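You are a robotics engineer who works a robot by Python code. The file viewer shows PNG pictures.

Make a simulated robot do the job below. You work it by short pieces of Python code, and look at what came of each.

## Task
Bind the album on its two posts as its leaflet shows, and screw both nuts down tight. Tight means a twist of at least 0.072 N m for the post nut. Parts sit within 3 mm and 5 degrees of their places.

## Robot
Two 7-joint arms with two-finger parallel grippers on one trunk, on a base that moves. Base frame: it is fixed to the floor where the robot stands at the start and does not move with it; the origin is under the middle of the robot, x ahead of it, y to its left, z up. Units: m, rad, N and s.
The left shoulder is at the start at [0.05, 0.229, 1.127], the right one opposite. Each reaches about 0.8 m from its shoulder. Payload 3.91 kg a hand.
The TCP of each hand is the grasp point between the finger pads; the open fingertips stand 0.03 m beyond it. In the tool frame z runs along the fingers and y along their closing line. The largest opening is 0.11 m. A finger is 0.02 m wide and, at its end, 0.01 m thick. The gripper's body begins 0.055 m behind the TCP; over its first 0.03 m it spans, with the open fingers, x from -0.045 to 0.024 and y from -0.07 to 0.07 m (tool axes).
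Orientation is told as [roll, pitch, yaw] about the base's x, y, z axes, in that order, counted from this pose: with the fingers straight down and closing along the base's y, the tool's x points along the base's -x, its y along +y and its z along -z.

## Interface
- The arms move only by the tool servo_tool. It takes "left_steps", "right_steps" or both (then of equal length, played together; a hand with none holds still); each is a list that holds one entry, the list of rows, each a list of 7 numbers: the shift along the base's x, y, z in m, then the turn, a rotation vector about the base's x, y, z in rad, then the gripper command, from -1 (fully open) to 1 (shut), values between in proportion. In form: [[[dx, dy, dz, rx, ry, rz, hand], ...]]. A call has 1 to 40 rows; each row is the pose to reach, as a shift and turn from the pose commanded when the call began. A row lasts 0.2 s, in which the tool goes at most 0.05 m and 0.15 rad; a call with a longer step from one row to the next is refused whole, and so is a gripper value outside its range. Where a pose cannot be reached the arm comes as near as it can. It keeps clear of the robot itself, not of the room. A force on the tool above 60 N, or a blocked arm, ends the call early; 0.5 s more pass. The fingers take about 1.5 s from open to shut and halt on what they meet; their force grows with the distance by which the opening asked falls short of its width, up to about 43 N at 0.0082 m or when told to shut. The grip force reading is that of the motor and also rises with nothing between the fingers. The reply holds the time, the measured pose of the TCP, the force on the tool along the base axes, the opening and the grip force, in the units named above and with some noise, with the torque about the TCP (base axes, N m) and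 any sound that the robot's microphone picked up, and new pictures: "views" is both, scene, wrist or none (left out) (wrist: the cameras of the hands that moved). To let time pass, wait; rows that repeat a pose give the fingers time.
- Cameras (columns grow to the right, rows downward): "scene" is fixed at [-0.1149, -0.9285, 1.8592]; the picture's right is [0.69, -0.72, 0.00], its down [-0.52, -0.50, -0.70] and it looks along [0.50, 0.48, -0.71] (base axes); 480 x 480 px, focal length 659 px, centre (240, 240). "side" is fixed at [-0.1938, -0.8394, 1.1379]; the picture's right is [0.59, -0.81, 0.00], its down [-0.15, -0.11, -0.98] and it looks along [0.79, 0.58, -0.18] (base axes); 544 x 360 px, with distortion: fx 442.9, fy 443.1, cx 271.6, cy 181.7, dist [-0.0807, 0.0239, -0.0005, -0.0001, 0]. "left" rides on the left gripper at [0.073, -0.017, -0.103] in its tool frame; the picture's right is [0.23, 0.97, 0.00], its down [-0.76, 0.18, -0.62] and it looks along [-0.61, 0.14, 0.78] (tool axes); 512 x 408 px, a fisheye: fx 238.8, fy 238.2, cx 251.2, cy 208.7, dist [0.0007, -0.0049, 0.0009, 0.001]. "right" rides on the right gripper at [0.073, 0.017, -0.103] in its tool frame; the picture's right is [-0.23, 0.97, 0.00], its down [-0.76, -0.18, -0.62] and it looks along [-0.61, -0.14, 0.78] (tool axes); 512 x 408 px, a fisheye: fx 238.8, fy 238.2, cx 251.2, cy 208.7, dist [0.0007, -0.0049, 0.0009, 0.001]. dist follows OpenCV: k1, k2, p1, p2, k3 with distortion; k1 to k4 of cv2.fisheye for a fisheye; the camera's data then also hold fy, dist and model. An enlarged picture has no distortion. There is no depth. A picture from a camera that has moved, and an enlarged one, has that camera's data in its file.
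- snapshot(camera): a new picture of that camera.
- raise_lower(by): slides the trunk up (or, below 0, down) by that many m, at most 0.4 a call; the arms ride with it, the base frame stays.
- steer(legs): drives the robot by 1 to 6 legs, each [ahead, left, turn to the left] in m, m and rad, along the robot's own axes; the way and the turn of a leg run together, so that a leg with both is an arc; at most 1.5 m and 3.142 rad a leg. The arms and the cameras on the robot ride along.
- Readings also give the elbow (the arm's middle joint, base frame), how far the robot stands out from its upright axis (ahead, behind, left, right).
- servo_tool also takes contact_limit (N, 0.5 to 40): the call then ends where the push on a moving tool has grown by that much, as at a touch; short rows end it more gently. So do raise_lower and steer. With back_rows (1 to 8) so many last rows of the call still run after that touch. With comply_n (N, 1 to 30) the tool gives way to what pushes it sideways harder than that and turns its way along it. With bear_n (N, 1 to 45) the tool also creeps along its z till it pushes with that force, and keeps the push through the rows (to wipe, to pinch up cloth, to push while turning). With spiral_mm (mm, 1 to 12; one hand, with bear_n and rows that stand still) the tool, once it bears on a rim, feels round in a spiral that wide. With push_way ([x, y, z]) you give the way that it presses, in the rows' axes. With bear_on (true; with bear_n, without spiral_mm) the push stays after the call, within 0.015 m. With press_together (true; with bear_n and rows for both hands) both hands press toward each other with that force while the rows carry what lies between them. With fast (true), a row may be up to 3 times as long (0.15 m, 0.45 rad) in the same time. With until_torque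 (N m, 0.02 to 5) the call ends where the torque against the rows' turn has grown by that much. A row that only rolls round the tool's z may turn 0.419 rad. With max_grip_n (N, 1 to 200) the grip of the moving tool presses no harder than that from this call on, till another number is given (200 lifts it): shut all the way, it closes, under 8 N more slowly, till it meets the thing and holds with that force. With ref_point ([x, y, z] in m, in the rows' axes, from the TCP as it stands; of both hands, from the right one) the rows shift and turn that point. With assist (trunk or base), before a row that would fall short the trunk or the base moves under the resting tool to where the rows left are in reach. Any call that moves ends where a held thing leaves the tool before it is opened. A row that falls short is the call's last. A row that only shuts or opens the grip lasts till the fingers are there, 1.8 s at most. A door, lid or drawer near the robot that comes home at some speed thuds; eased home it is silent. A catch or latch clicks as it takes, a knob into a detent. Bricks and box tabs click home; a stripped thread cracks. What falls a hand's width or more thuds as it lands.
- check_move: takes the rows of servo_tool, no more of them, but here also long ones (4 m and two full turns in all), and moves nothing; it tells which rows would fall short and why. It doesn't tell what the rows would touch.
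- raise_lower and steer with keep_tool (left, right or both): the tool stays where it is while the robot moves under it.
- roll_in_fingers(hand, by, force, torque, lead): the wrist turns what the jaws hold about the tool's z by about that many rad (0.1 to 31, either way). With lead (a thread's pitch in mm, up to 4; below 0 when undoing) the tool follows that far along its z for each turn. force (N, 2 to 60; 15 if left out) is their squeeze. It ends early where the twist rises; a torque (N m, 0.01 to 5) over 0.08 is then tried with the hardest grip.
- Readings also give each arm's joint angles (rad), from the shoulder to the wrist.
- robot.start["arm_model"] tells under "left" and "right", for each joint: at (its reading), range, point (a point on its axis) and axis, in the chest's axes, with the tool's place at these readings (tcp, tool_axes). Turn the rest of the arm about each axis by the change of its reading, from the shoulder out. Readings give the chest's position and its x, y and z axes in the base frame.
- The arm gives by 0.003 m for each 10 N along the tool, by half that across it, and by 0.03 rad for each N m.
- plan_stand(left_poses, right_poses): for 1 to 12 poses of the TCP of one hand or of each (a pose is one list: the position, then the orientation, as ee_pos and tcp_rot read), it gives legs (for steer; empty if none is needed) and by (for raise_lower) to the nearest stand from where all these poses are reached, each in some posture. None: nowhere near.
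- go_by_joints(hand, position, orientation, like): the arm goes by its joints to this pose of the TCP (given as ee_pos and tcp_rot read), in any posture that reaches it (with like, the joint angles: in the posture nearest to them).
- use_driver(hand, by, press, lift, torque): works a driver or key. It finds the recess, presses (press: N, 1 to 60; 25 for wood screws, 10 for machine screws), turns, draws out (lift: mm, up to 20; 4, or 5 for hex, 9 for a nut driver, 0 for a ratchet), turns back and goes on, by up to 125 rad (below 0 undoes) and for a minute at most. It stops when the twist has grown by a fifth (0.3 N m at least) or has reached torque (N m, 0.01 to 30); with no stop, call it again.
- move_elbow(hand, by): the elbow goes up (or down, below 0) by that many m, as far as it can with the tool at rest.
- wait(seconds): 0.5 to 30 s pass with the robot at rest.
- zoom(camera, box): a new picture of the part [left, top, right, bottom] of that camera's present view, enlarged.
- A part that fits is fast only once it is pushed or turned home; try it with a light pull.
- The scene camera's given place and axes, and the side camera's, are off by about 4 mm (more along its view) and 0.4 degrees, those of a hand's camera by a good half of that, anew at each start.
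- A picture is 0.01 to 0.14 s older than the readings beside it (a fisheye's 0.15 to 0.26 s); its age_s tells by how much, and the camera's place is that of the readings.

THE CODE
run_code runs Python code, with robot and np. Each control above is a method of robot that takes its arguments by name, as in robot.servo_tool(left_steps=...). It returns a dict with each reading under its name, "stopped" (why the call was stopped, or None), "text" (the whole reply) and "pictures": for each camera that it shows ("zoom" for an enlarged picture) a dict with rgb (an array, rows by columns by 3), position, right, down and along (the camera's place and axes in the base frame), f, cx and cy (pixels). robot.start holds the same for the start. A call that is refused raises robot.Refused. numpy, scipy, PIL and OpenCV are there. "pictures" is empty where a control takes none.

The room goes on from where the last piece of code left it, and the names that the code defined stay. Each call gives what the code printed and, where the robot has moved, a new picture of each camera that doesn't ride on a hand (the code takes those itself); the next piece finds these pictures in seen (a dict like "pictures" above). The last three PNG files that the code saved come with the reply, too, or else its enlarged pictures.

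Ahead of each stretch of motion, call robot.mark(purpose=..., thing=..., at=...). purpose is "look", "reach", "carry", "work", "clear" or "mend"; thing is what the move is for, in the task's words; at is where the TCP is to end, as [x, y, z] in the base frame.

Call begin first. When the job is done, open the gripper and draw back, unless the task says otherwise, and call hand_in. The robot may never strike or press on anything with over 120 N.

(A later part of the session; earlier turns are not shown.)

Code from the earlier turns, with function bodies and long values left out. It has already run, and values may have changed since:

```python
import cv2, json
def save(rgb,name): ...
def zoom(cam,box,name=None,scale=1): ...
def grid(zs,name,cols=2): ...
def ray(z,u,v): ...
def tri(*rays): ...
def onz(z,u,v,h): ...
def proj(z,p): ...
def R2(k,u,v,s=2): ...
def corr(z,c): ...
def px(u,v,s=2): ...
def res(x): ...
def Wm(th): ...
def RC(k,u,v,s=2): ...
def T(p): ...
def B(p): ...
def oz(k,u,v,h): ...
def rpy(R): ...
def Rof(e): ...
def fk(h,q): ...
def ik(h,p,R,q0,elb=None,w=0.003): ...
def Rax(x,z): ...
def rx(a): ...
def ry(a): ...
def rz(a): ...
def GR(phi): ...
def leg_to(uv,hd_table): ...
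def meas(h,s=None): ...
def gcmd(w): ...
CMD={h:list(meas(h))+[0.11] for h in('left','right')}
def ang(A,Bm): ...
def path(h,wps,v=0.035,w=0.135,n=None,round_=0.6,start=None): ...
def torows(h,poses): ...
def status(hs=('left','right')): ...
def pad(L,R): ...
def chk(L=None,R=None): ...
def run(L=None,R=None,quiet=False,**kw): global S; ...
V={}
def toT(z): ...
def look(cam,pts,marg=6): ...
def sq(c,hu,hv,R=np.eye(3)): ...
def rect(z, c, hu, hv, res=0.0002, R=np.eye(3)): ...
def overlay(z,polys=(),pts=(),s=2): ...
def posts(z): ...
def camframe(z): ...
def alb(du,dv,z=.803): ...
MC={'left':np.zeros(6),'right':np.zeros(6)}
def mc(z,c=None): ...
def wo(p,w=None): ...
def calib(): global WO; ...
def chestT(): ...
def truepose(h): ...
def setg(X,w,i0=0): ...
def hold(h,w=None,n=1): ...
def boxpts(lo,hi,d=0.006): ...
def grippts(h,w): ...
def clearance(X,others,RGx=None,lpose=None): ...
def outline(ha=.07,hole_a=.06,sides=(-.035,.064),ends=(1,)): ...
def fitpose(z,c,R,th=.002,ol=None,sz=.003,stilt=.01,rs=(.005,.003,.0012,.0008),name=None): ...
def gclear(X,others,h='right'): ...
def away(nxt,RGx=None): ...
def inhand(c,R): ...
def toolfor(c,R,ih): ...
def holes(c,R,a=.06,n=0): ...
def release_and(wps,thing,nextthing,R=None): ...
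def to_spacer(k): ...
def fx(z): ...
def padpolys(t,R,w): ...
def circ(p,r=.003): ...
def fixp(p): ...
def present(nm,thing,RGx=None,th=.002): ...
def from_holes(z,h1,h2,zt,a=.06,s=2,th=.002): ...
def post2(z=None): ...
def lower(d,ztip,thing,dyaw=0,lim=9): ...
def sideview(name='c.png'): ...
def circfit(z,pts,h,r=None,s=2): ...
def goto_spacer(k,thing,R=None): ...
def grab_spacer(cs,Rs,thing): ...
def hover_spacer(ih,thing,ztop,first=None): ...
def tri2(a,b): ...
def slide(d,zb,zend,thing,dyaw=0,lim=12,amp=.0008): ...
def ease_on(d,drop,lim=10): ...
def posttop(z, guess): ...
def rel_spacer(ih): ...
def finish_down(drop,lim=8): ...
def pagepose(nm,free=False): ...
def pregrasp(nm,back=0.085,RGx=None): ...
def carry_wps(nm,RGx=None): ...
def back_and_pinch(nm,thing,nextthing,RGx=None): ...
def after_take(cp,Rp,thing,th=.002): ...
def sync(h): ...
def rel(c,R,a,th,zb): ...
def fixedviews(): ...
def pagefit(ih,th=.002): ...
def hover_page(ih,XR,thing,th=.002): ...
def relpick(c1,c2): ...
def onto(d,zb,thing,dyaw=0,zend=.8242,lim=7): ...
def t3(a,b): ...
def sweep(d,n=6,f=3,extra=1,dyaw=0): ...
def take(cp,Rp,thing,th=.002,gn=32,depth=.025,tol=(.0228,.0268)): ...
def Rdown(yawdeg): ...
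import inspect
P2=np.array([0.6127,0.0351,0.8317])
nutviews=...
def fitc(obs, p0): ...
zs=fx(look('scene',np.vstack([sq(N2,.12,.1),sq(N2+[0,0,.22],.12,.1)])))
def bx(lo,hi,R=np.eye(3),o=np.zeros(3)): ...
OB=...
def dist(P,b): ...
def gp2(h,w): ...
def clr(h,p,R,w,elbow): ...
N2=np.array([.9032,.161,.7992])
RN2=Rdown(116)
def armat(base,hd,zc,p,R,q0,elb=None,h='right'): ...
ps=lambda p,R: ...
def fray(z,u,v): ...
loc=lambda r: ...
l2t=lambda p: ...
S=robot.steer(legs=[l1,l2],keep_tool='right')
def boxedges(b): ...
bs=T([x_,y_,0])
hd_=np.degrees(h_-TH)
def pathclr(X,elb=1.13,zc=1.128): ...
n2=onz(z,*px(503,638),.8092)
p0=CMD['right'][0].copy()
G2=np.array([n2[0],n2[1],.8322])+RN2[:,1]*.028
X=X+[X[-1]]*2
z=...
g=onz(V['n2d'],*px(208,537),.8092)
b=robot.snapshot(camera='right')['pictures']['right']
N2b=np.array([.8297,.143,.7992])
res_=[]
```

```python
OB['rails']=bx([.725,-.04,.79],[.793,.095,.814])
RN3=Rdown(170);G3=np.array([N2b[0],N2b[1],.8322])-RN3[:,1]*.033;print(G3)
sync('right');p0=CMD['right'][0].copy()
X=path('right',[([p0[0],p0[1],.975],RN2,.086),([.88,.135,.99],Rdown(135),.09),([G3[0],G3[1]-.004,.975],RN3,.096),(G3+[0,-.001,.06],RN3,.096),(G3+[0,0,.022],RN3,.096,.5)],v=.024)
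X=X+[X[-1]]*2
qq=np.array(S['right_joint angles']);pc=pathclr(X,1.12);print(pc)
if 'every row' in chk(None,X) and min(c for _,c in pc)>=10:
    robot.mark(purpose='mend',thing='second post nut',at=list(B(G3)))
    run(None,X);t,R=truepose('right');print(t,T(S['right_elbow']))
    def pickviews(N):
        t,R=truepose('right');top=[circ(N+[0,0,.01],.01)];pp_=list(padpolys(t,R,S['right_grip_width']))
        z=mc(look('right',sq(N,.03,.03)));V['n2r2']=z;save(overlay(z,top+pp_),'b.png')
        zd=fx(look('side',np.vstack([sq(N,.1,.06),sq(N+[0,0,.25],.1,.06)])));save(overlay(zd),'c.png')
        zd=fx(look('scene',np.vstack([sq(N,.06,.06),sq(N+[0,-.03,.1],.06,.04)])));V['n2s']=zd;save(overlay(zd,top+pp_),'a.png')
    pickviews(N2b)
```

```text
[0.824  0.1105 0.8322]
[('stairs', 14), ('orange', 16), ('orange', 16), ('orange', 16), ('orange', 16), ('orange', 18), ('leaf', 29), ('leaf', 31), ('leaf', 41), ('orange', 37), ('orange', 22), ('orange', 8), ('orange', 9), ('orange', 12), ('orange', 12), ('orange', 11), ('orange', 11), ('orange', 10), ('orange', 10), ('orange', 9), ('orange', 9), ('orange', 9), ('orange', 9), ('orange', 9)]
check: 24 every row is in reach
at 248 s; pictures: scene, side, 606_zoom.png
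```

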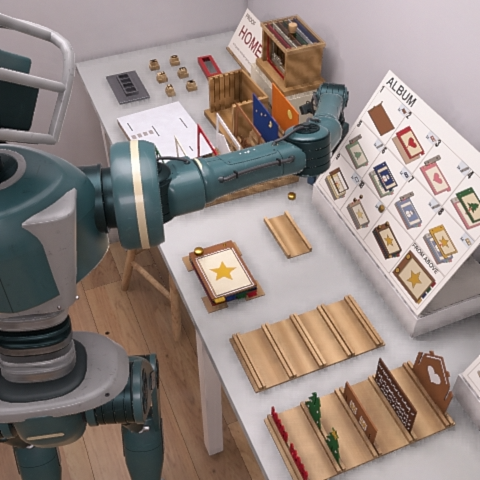

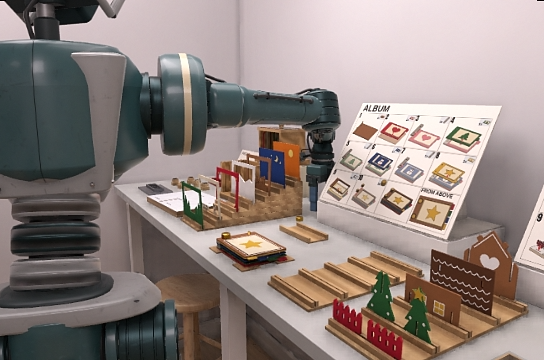

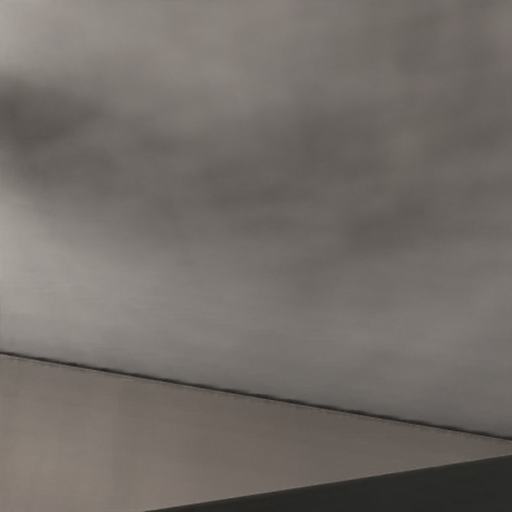

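```python
def pathclr(X,elb=1.13,zc=1.128):
    out=[]
    for p,R,w in X:
        a=armat(bs,hd_,zc,p,R,qq,elb);c=clr('right',p,R,round(max(w,.02),3),a[3][3]);k=min(c,key=c.get);out.append((k,round(c[k]*1e3)))
    return out
X=path('right',[([p0[0],p0[1],.975],RN2,.086),([.882,.122,.992],Rdown(133),.086),([G3[0],G3[1]-.008,.975],RN3,.086),(G3+[0,-.003,.06],RN3,.086),(G3+[0,-.0005,.022],RN3,.094,.5)],v=.026)
X=setg(X,.094,len(X)-4);X=X+[X[-1]]*2
pc=pathclr(X,1.12);print(pc)
def pickviews(N):
    t,R=truepose('right');top=[circ(N+[0,0,.01],.01)];pp_=list(padpolys(t,R,S['right_grip_width']))
    z=mc(look('right',sq(N,.03,.03)));V['n2r2']=z;save(overlay(z,top+pp_),'b.png')
    zd=fx(look('side',np.vstack([sq(N,.1,.06),sq(N+[0,0,.25],.1,.06)])));save(overlay(zd),'c.png')
    zd=fx(look('scene',np.vstack([sq(N,.06,.06),sq(N+[0,-.03,.1],.06,.04)])));V['n2s']=zd;save(overlay(zd,top+pp_),'a.png')
if 'every row' in chk(None,X) and min(c for _,c in pc)>=10:
    robot.mark(purpose='mend',thing='second post nut',at=list(B(G3)))
    run(None,X);t,R=truepose('right');print(t,T(S['right_elbow']))
    pickviews(N2b)
```

```text
[('stairs', 14), ('orange', 16), ('orange', 16), ('orange', 16), ('orange', 16), ('orange', 24), ('leaf', 25), ('leaf', 33), ('leaf', 40), ('orange', 37), ('orange', 23), ('orange', 14), ('orange', 20), ('orange', 23), ('blue', 18), ('blue', 16), ('blue', 14), ('blue', 13), ('blue', 12), ('blue', 12), ('blue', 12), ('blue', 12), ('blue', 12)]
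check: 23 every row is in reach
left p [0.0236 0.2868 0.9709] dp mm [-0.3  0.2  1.2] dR [-0.001 -0.     0.001] F [ 0.6 -0.1  0.2] M [0.01 0.03 0.  ] w 0.0357 0.1 q [1.044, 1.201, -0.846, 2.393, -1.518, 1.855, -0.382]
right p [0.8234 0.1097 0.8547] dp mm [-0.6 -0.3  0.5] dR [ 0.004  0.    -0.004] F [-0.6  0.2 -0.3] M [-0.   -0.02  0.01] w 0.094 0.2 q [1.525, 1.682, -1.789, 1.682, -1.595, 1.304, -1.632]
t 252.6 stopped None chest [0.1583, -0.1443, 1.1252] ["right joints allow a turn about the tool's z of: [4.538, -1.222]", 'stops so far: 1']
[0.8229 0.1107 0.854 ] [ 0.7337 -0.1642  1.1232]
at 253 s; pictures: scene, side, b.png, c.png, a.png
```

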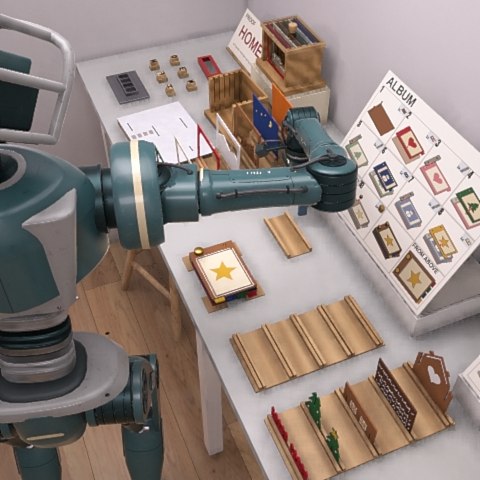

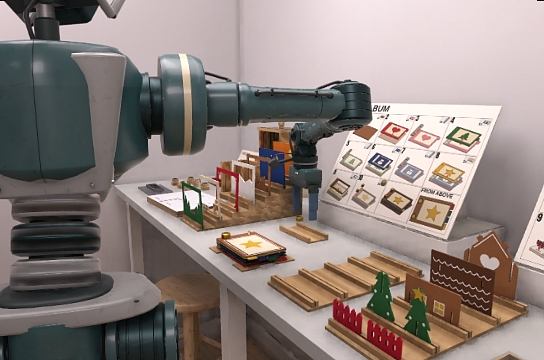

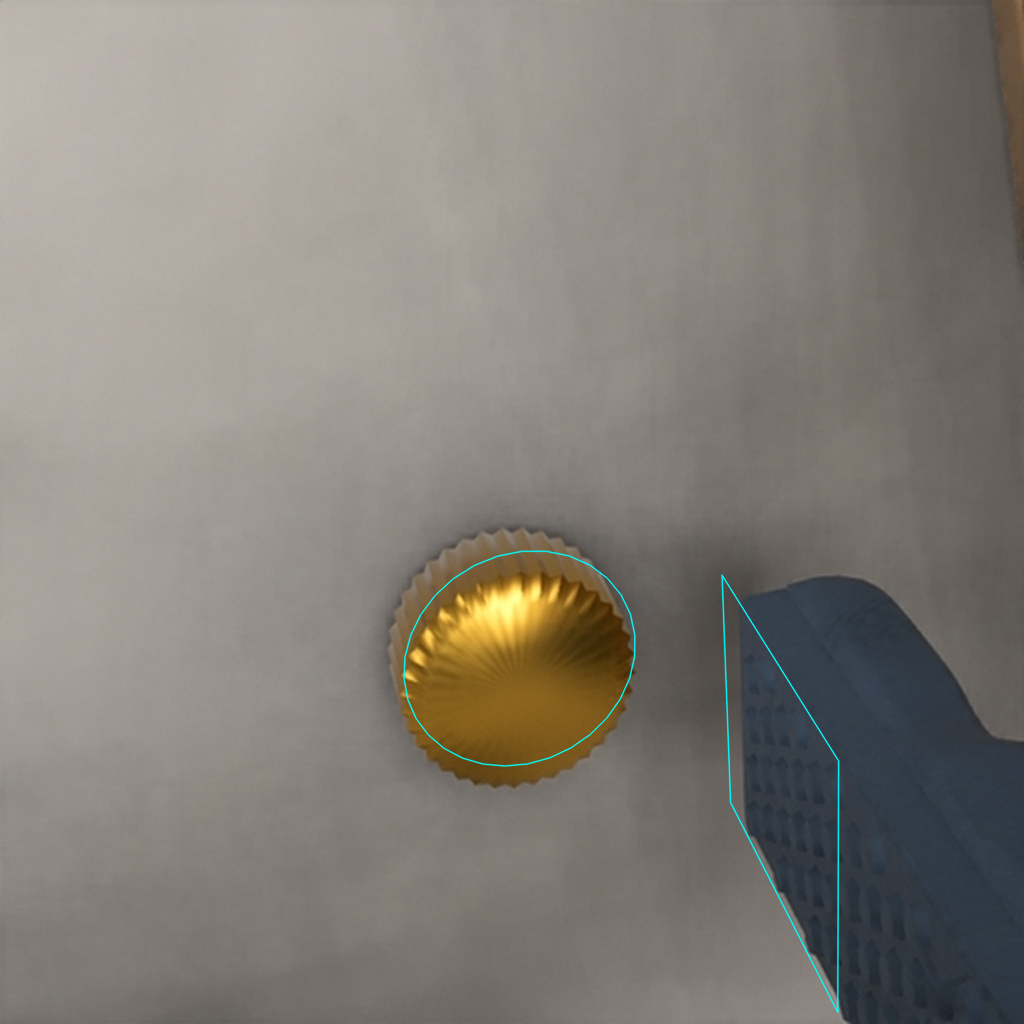

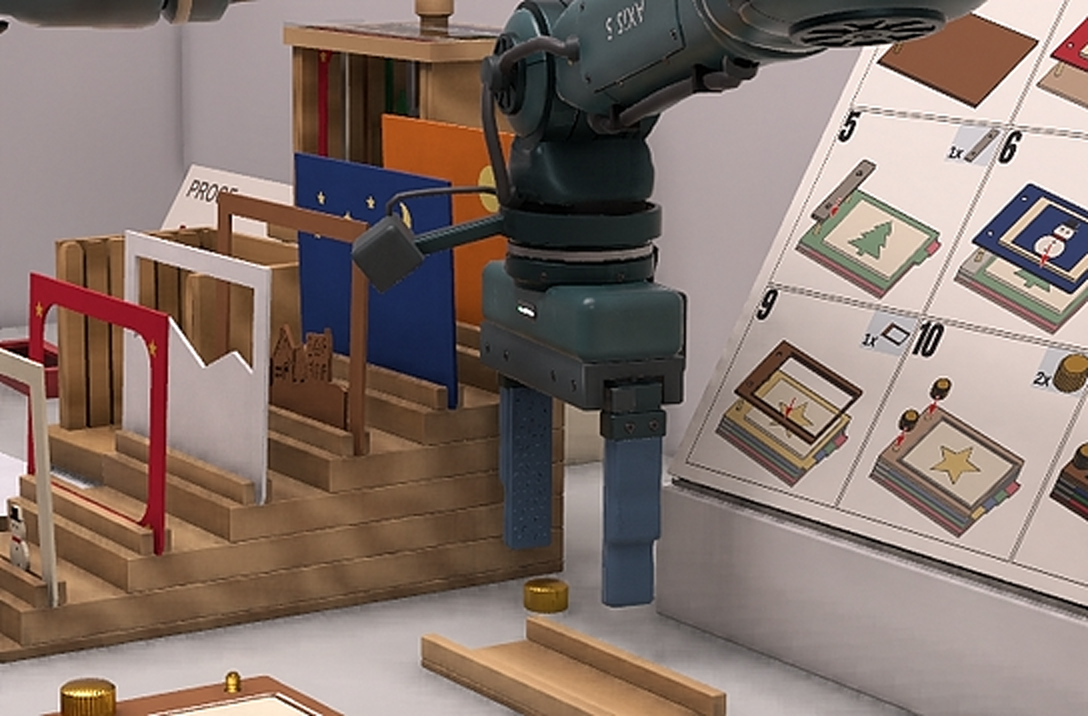

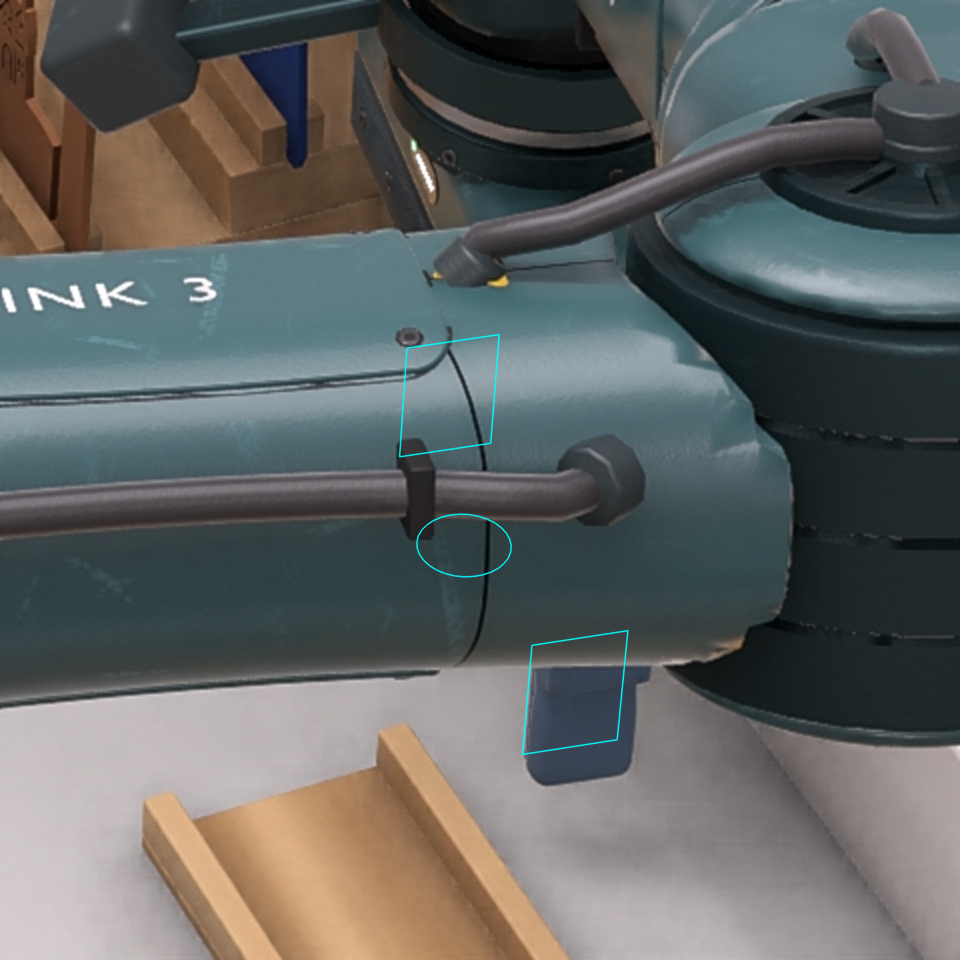

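```python
t,R=truepose('right');w=S['right_grip_width']
n3=onz(V['n2r2'],*px(517,680),.8092);print(n3,'in tool',(n3-t)@R*1e3,'fixed',(N2b+[0,0,.01]-t)@R*1e3)
pp_=list(padpolys(t,R,w))
zd=fx(look('side',np.vstack([sq(N2b,.015,.015),pp_[0],pp_[1]])));V['fd']=zd;save(overlay(zd,pp_+[circ(N2b+[0,0,.01],.01)]),'a.png')
zs=fx(look('scene',np.vstack([pp_[0],pp_[1],pp_[0]-[0,0,.02],pp_[1]-[0,0,.02]])));V['fs']=zs;save(overlay(zs,pp_),'b.png')
z=mc(look('right',np.vstack(pp_)));save(overlay(z,pp_),'c.png');V['h']=z
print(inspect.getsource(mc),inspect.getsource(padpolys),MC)
```

```text
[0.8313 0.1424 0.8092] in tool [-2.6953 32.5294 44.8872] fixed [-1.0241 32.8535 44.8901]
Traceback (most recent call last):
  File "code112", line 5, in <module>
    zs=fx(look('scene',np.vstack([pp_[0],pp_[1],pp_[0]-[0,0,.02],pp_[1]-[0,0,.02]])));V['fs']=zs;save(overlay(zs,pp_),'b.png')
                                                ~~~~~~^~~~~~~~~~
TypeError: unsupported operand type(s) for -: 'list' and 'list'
at 253 s; pictures: a.png
```

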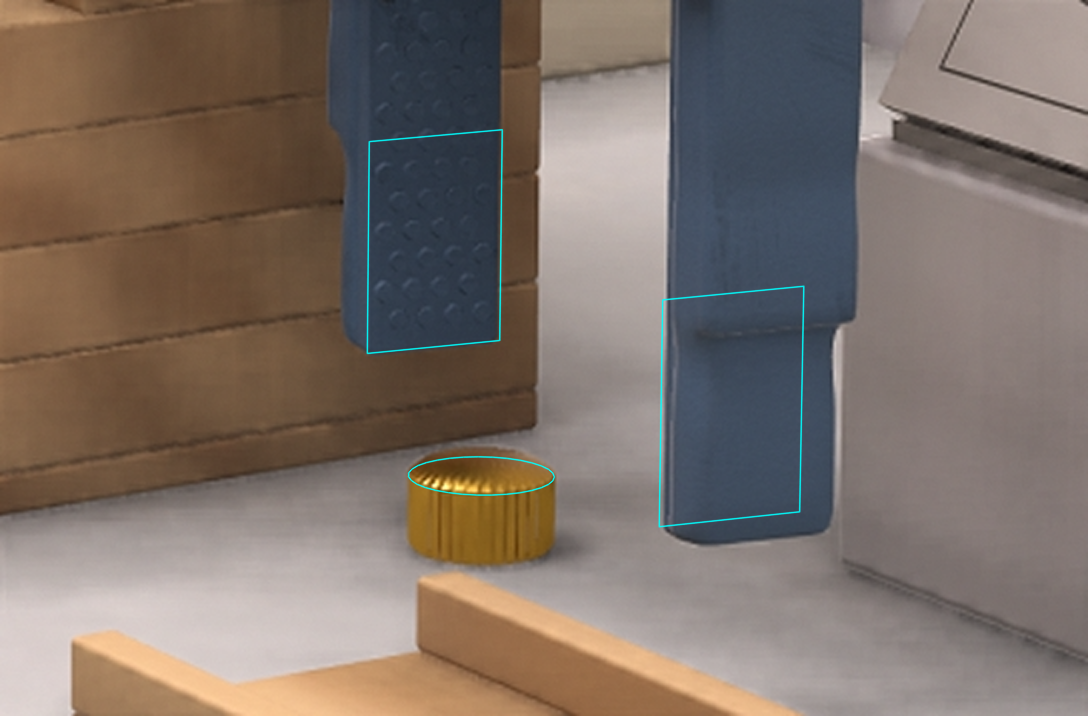

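```python
p0=CMD['right'][0].copy()
tg=p0+np.array([.0009,-.0002,-.0215])
robot.mark(purpose='reach',thing='second post nut',at=list(B(G3)))
X=path('right',[(tg,RN3,0.094)],v=0.005)
X+=[(tg,RN3,w) for w in(.094,.084,.072,.06,.048,.036,.024,.024,.024)]
run(None,X,contact_limit=5,max_grip_n=18)
t,R=truepose('right');w=S['right_grip_width'];print(t)
def gripviews(h='right',zb=.7992):
    t,R=truepose(h);w=max(.02,S[h+'_grip_width']);c=t+R[:,2]*(t[2]-zb);pp_=[np.array(p) for p in padpolys(t,R,w)]+[circ(c+[0,0,.01],.01)]
    V['h']=mc(look(h,sq(c+[0,0,.008],.022,.022)));save(overlay(V['h'],pp_),'a.png')
    V['fd']=fx(look('side',np.vstack([sq(c,.02,.02),sq(c+[0,0,.03],.02,.02)])));save(overlay(V['fd'],pp_),'c.png')
    V['fs']=fx(look('scene',np.vstack([sq(c,.025,.025)])));save(overlay(V['fs'],pp_),'b.png')
gripviews()
```

```text
left p [0.0237 0.2868 0.9709] dp mm [-0.2  0.2  1.2] dR [-0.001 -0.     0.001] F [-0.8  0.2  0.5] M [-0.   -0.02  0.02] w 0.0357 0.0 q [1.044, 1.201, -0.846, 2.393, -1.518, 1.855, -0.382]
right p [0.8244 0.11   0.8347] dp mm [-0.5  0.2  2. ] dR [ 0.005  0.    -0.004] F [-0.2  0.5  0.1] M [0.03 0.   0.03] w 0.0231 0.1 q [1.487, 1.662, -1.822, 1.658, -1.592, 1.232, -1.639]
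t 258.7 stopped None chest [0.1583, -0.1443, 1.1252] ["right joints allow a turn about the tool's z of: [4.538, -1.222]", 'stops so far: 1']
[0.8244 0.11   0.8321]
at 259 s; pictures: scene, side, a.png, c.png, b.png
```

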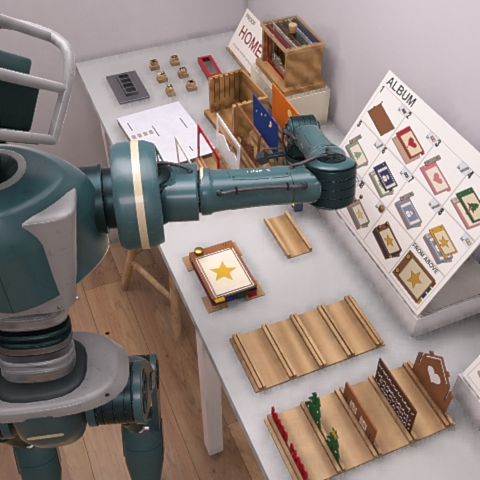

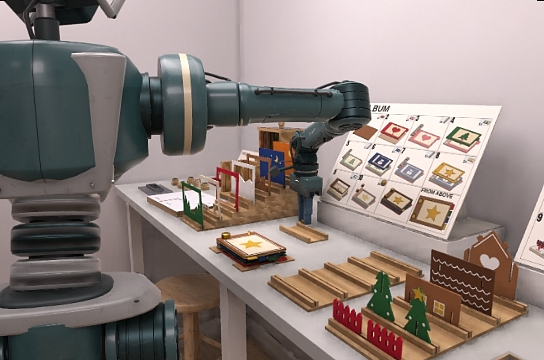

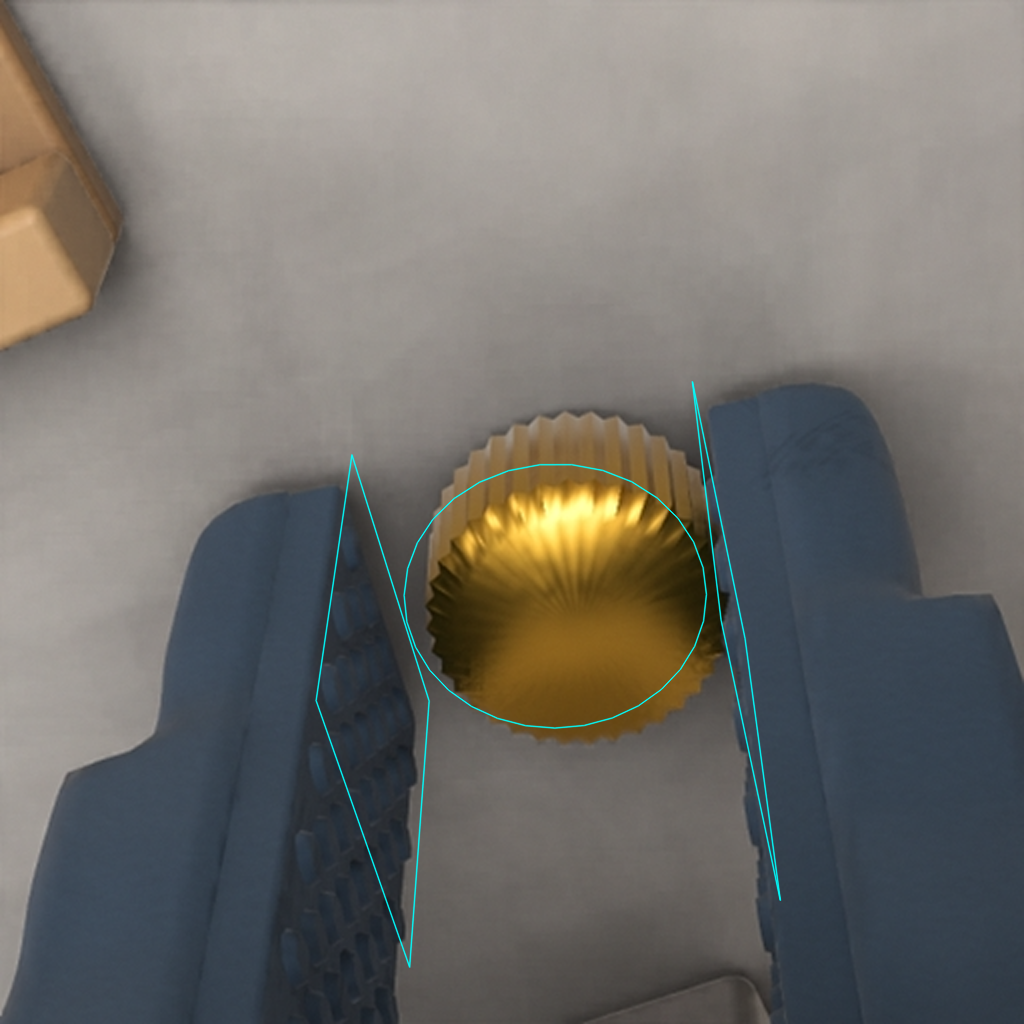

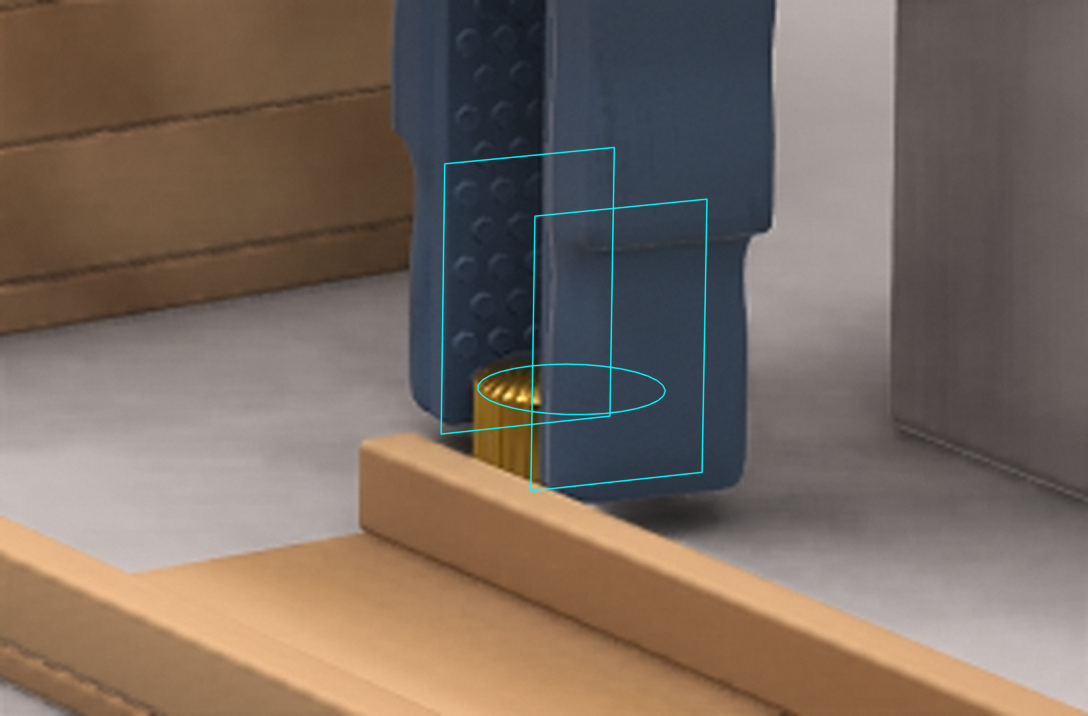

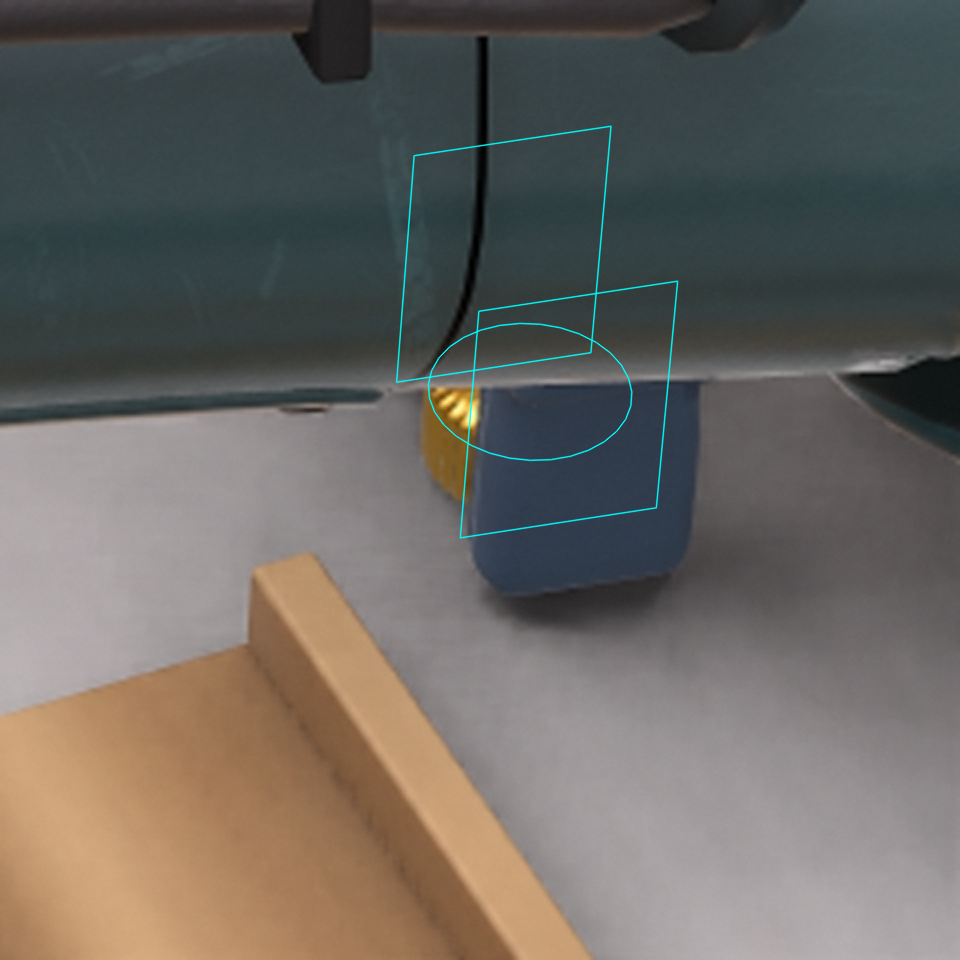

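```python
run(None,hold('right',0.0,2),max_grip_n=18)
zg=(truepose('right')[0][2],S['right_ee_pos'][2]);print(zg)
if 0.016<S['right_grip_width']<0.0215:
    robot.mark(purpose='carry',thing='second post nut',at=list(B([.6135,.035,.863])))
    S=robot.raise_lower(by=0.11);sync('left');sync('right');status()
    p0=CMD['right'][0].copy();RS2=Rdown(249)
    tg=np.array([.6135,.035,.8314+.0335+.006])
    X=path('right',[([.77,.075,.935],Rdown(188),0.0),(tg+[0,0,.02],RS2,0.0),(tg,RS2,0.0,.3)],v=0.025);X=X+[X[-1]]*2
    chk(None,X);qq=np.array(S['right_joint angles']);print(pathclr(X,1.2,S['chest position'][2]))
    print(armat(bs,hd_,S['chest position'][2],tg,RS2,qq,1.2)[0])
    gripviews('right',truepose('right')[0][2]-.0335)
```

```text
left p [0.0237 0.2868 0.9709] dp mm [-0.2  0.2  1.2] dR [-0.001 -0.     0.001] F [ 0.5  0.2 -0.1] M [0.   0.   0.01] w 0.0357 0.1 q [1.044, 1.201, -0.846, 2.393, -1.518, 1.855, -0.382]
right p [0.8243 0.1101 0.8347] dp mm [-0.5  0.3  2. ] dR [ 0.005  0.    -0.004] F [ 0.5 -0.9  0.3] M [-0.01  0.01 -0.01] w 0.0178 16.3 q [1.487, 1.662, -1.822, 1.658, -1.592, 1.232, -1.639]
t 259.7 stopped None chest [0.1583, -0.1443, 1.1252] ["right joints allow a turn about the tool's z of: [4.538, -1.222]", 'stops so far: 1']
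(np.float64(0.8321251147232637), 0.8347)
left p [0.0239 0.2868 1.0778] dp mm [-0.1 -0.   0.1] dR [-0.001  0.001 -0.   ] F [-0.4 -0.5  1.1] M [0.03 0.   0.02] w 0.0357 0.1 q [1.04, 1.201, -0.843, 2.393, -1.518, 1.857, -0.382]
right p [0.8251 0.1099 0.9425] dp mm [ 0.4  0.4 -0. ] dR [-0.    -0.001  0.   ] F [-0.4  0.6 -0.4] M [0.05 0.01 0.02] w 0.0178 15.7 q [1.524, 1.663, -1.855, 1.656, -1.595, 1.236, -1.641]
t 261.8 stopped None chest [0.1594, -0.1449, 1.236] ['stops so far: 1']
check: 18 every row is in reach
[('blue', 17), ('blue', 28), ('blue', 39), ('brown', 51), ('brown', 52), ('others', 57), ('others', 60), ('others', 65), ('rails', 70), ('rails', 76), ('rails', 85), ('others', 94), ('others', 95), ('rails', 95), ('rails', 93), ('rails', 92), ('rails', 92), ('rails', 92)]
[ 1.8219  1.8026 -2.5656  2.3493 -2.1881  1.1102 -2.2924]
at 262 s; pictures: scene, side, a.png, c.png, b.png
```

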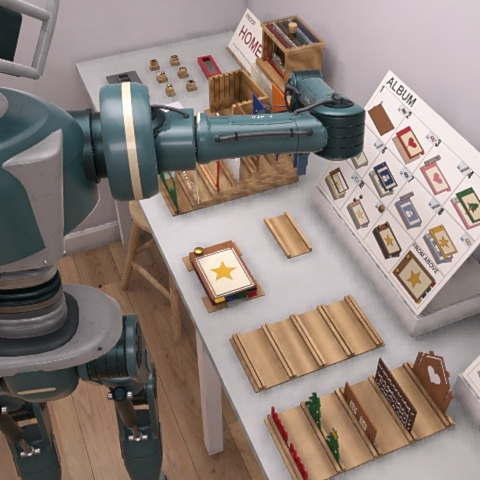

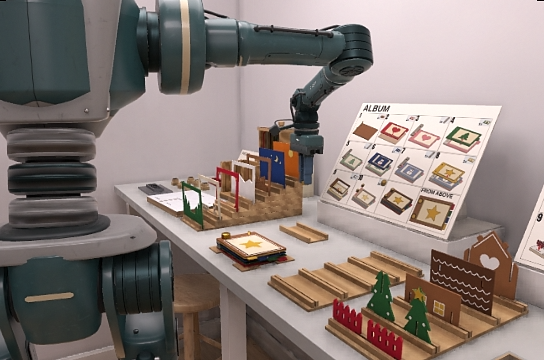

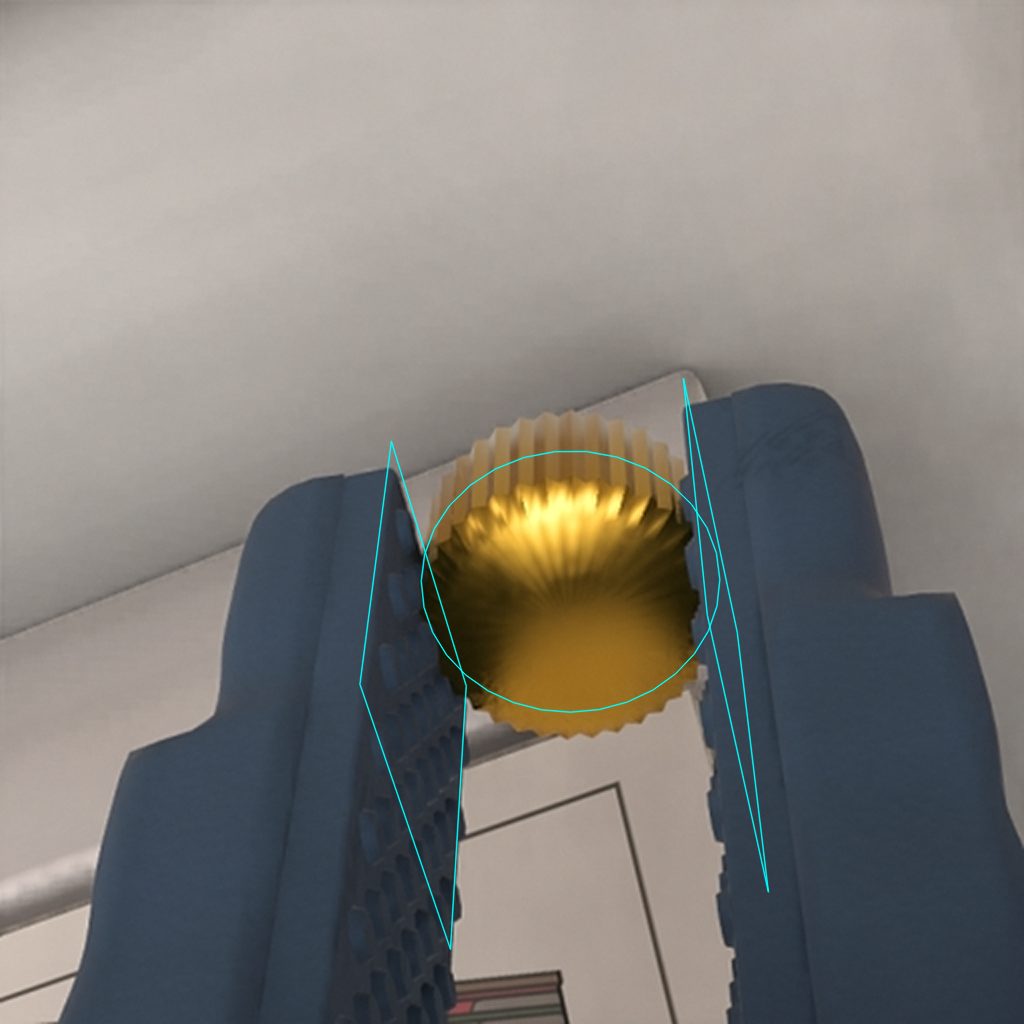

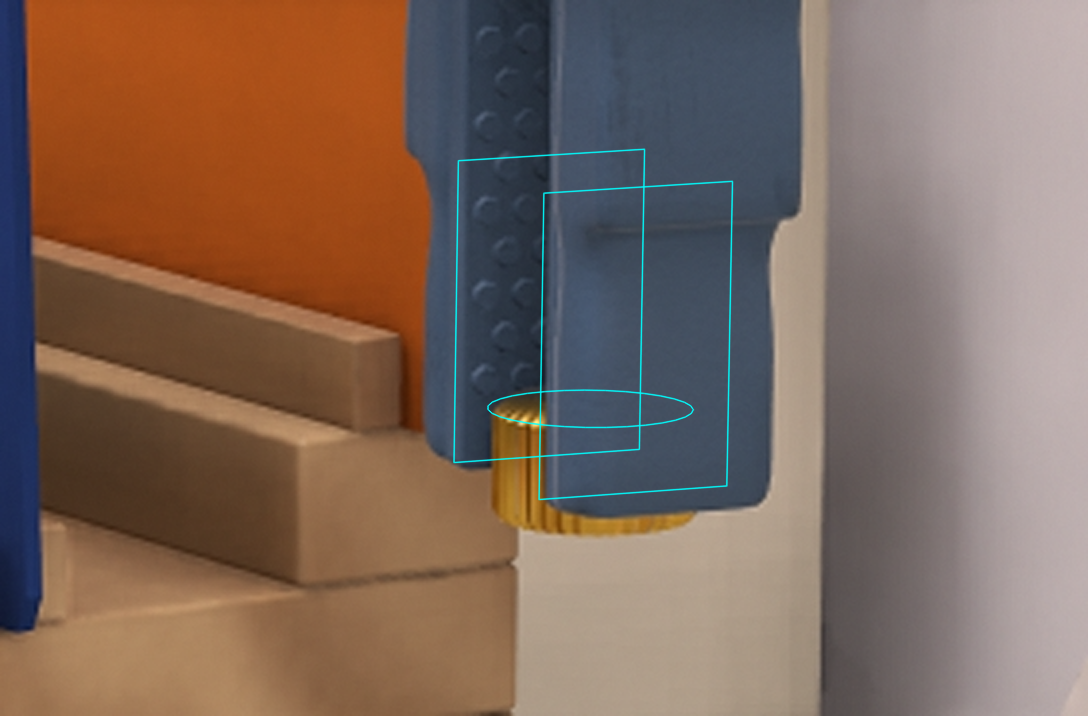

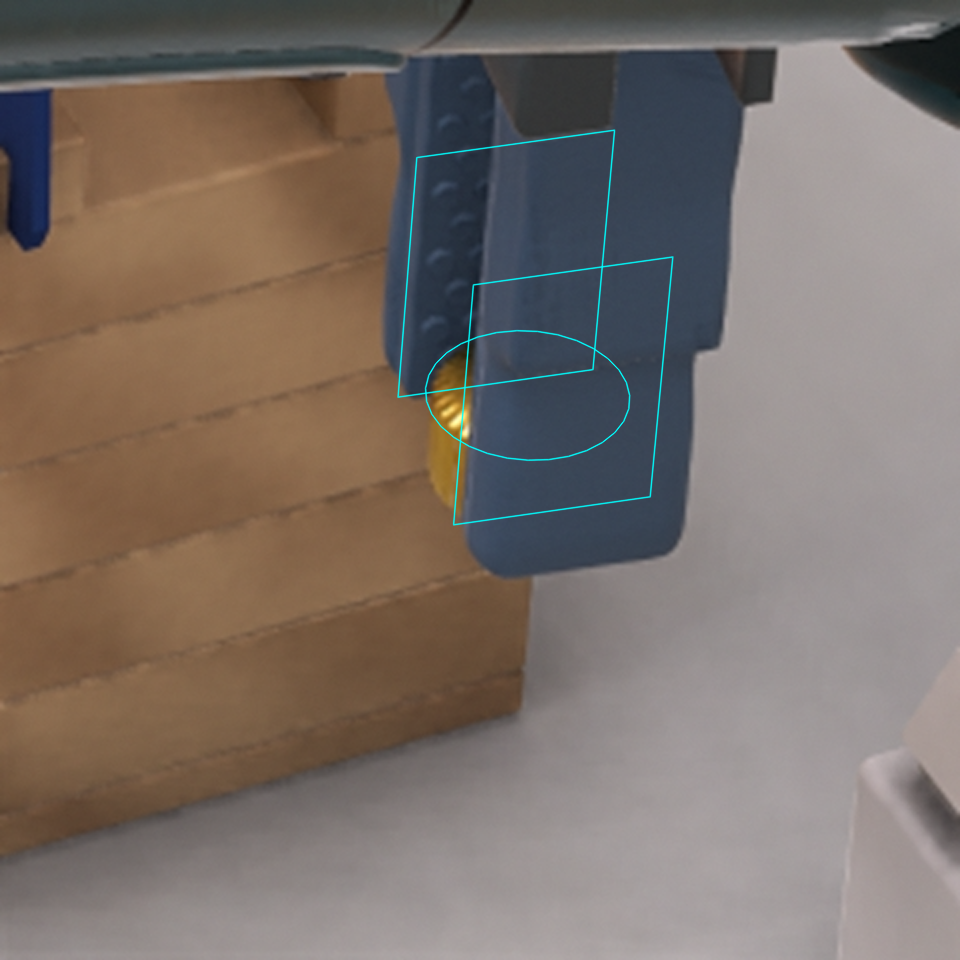

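```python
run(None,X);print(truepose('right')[0],T(S['right_elbow']))
nutviews(P2,'right')
```

```text
left p [0.0238 0.2869 1.0783] dp mm [-0.1  0.1  0.6] dR [-0.001  0.001 -0.   ] F [-0.3  0.2  1.4] M [ 0.03 -0.03  0.01] w 0.0357 0.0 q [1.023, 1.196, -0.826, 2.393, -1.522, 1.866, -0.382]
right p [0.6122 0.0349 0.8722] dp mm [-1.3 -0.1  1.3] dR [ 0.003  0.001 -0.   ] F [-0.5  0.1  0. ] M [ 0.01 -0.01  0.01] w 0.0178 16.0 q [1.307, 1.726, -2.117, 2.351, -2.173, 0.998, -2.225]
t 265.5 stopped None chest [0.1598, -0.1454, 1.2364] ["right joints allow a turn about the tool's z of: [5.236, -0.698]", 'stops so far: 1']
[0.6127 0.0341 0.8715] [ 0.7302 -0.1846  1.2348]
at 266 s; pictures: scene, side, b.png, c.png, a.png
```

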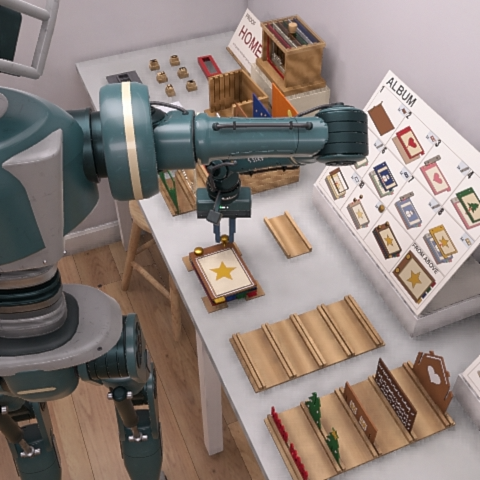

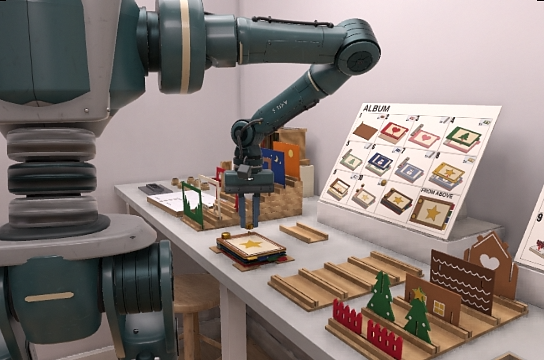

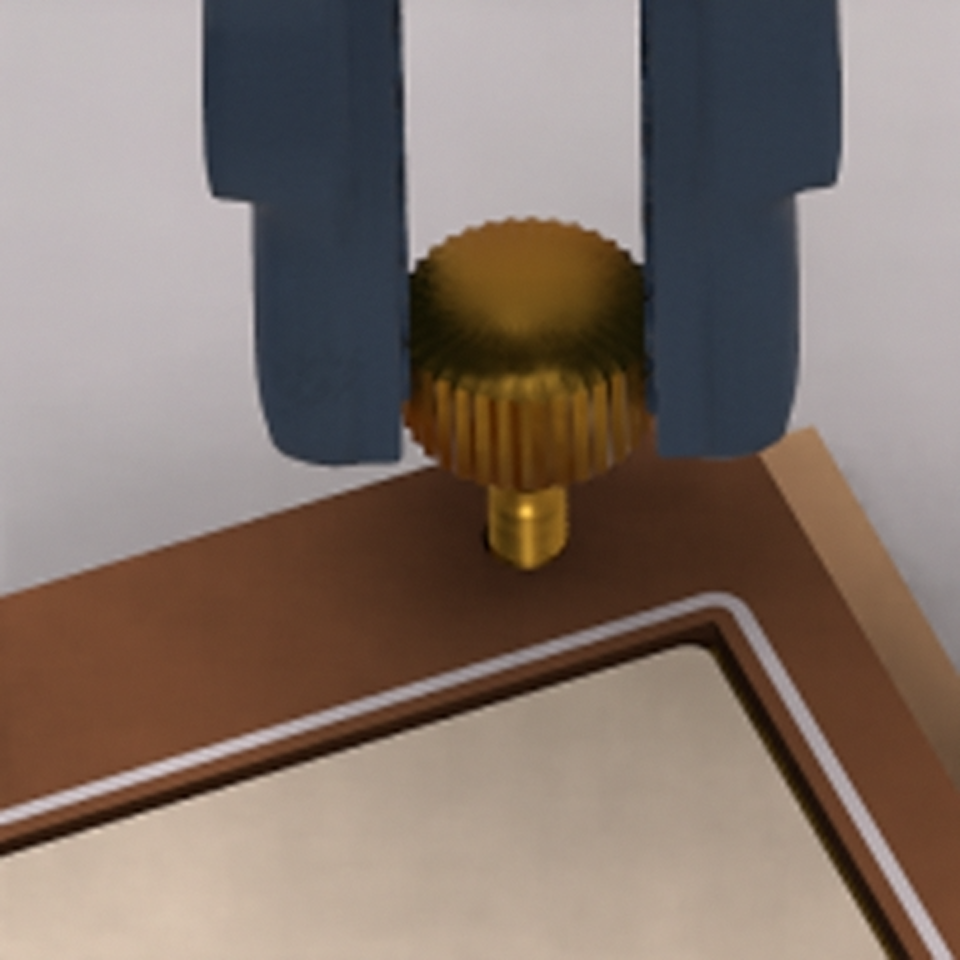

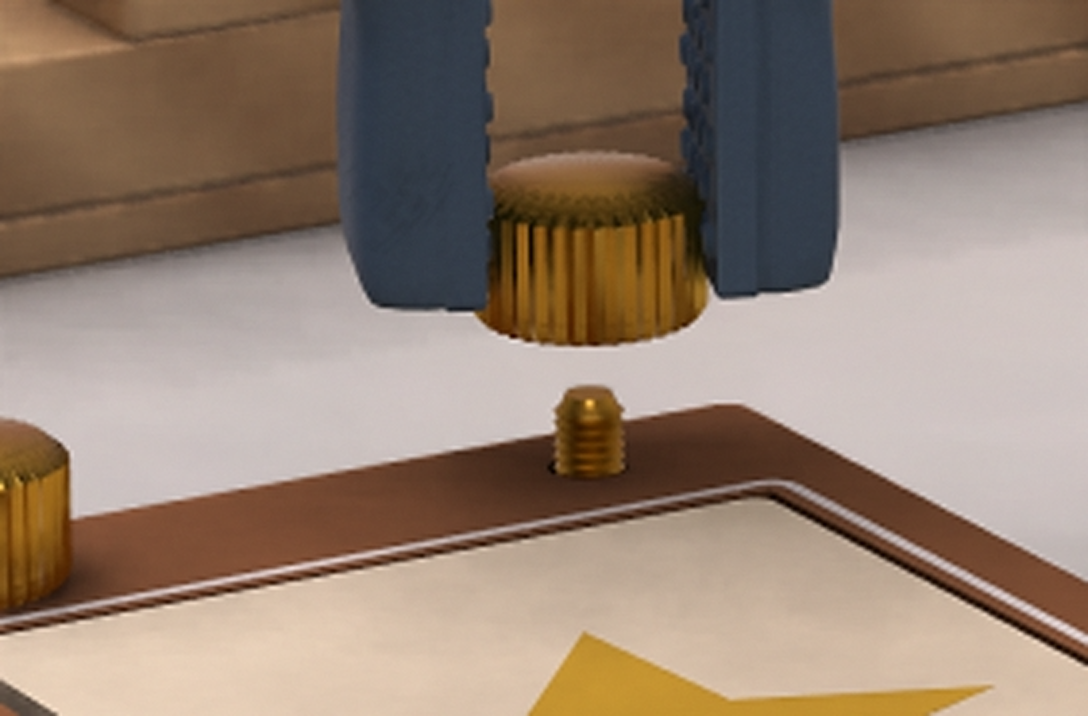

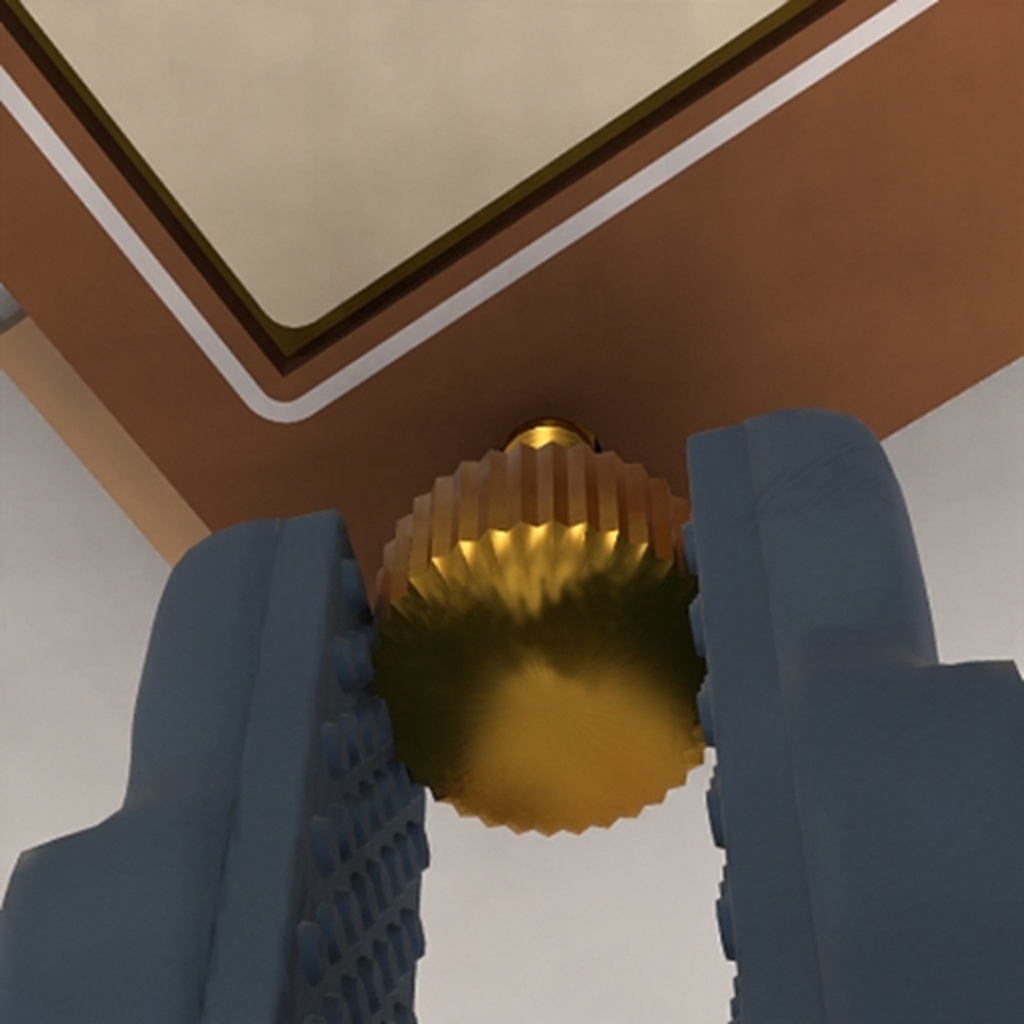

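```python
fs,fd,fh=V['fs'],V['fd'],V['h'];r=.0099
nb,e=fitc([(fs,(530,493),0,r),(fs,(440,466),0,r),(fs,(618,464),0,r),(fs,(528,216),.01,r),(fs,(446,240),.01,r),(fs,(610,237),.01,r),
 (fd,(592,346),0,r),(fd,(476,316),0,r),(fd,(707,305),0,r)],[.6135,.035,.838]);print(nb,e)
pp,e=fitc([(fs,(528,571),-.0071,.003),(fs,(489,543),-.0071,.003),(fs,(568,540),-.0071,.003),(fd,(590,478),-.0071,.003),(fd,(555,468),-.0071,.003),(fd,(627,466),-.0071,.003),(fd,(590,385),0,.002)],P2);print(pp,e)
print((nb-pp)*1e3)
a=onz(fh,*px(551,441),nb[2]);b=onz(fh,*px(551,421),pp[2]-.0071);dirn=(fh['position']-a)*[1,1,0];dirn/=np.linalg.norm(dirn);print('hand cam',((a-dirn*.01)-(b-dirn*.003))*1e3)
save(overlay(fs,[circ(nb,.01),circ(nb+[0,0,.01],.01),circ(pp-[0,0,.0071],.003)]),'b.png');save(overlay(fd,[circ(nb,.01),circ(nb+[0,0,.01],.01),circ(pp,.002),circ(pp-[0,0,.0071],.003)]),'c.png')
```

```text
[0.6139 0.0358 0.838 ] [-0.5 -0.   1.3 -0.3  0.4  0.5 -0.4  0.5 -0.4]
[0.6126 0.0336 0.8319] [-0.1 -0.5 -0.3  0.9 -0.5 -0.8  1.4]
[1.3685 2.2121 6.0763]
hand cam [ 1.1044  1.6654 13.1763]
at 266 s; pictures: b.png, c.png
```

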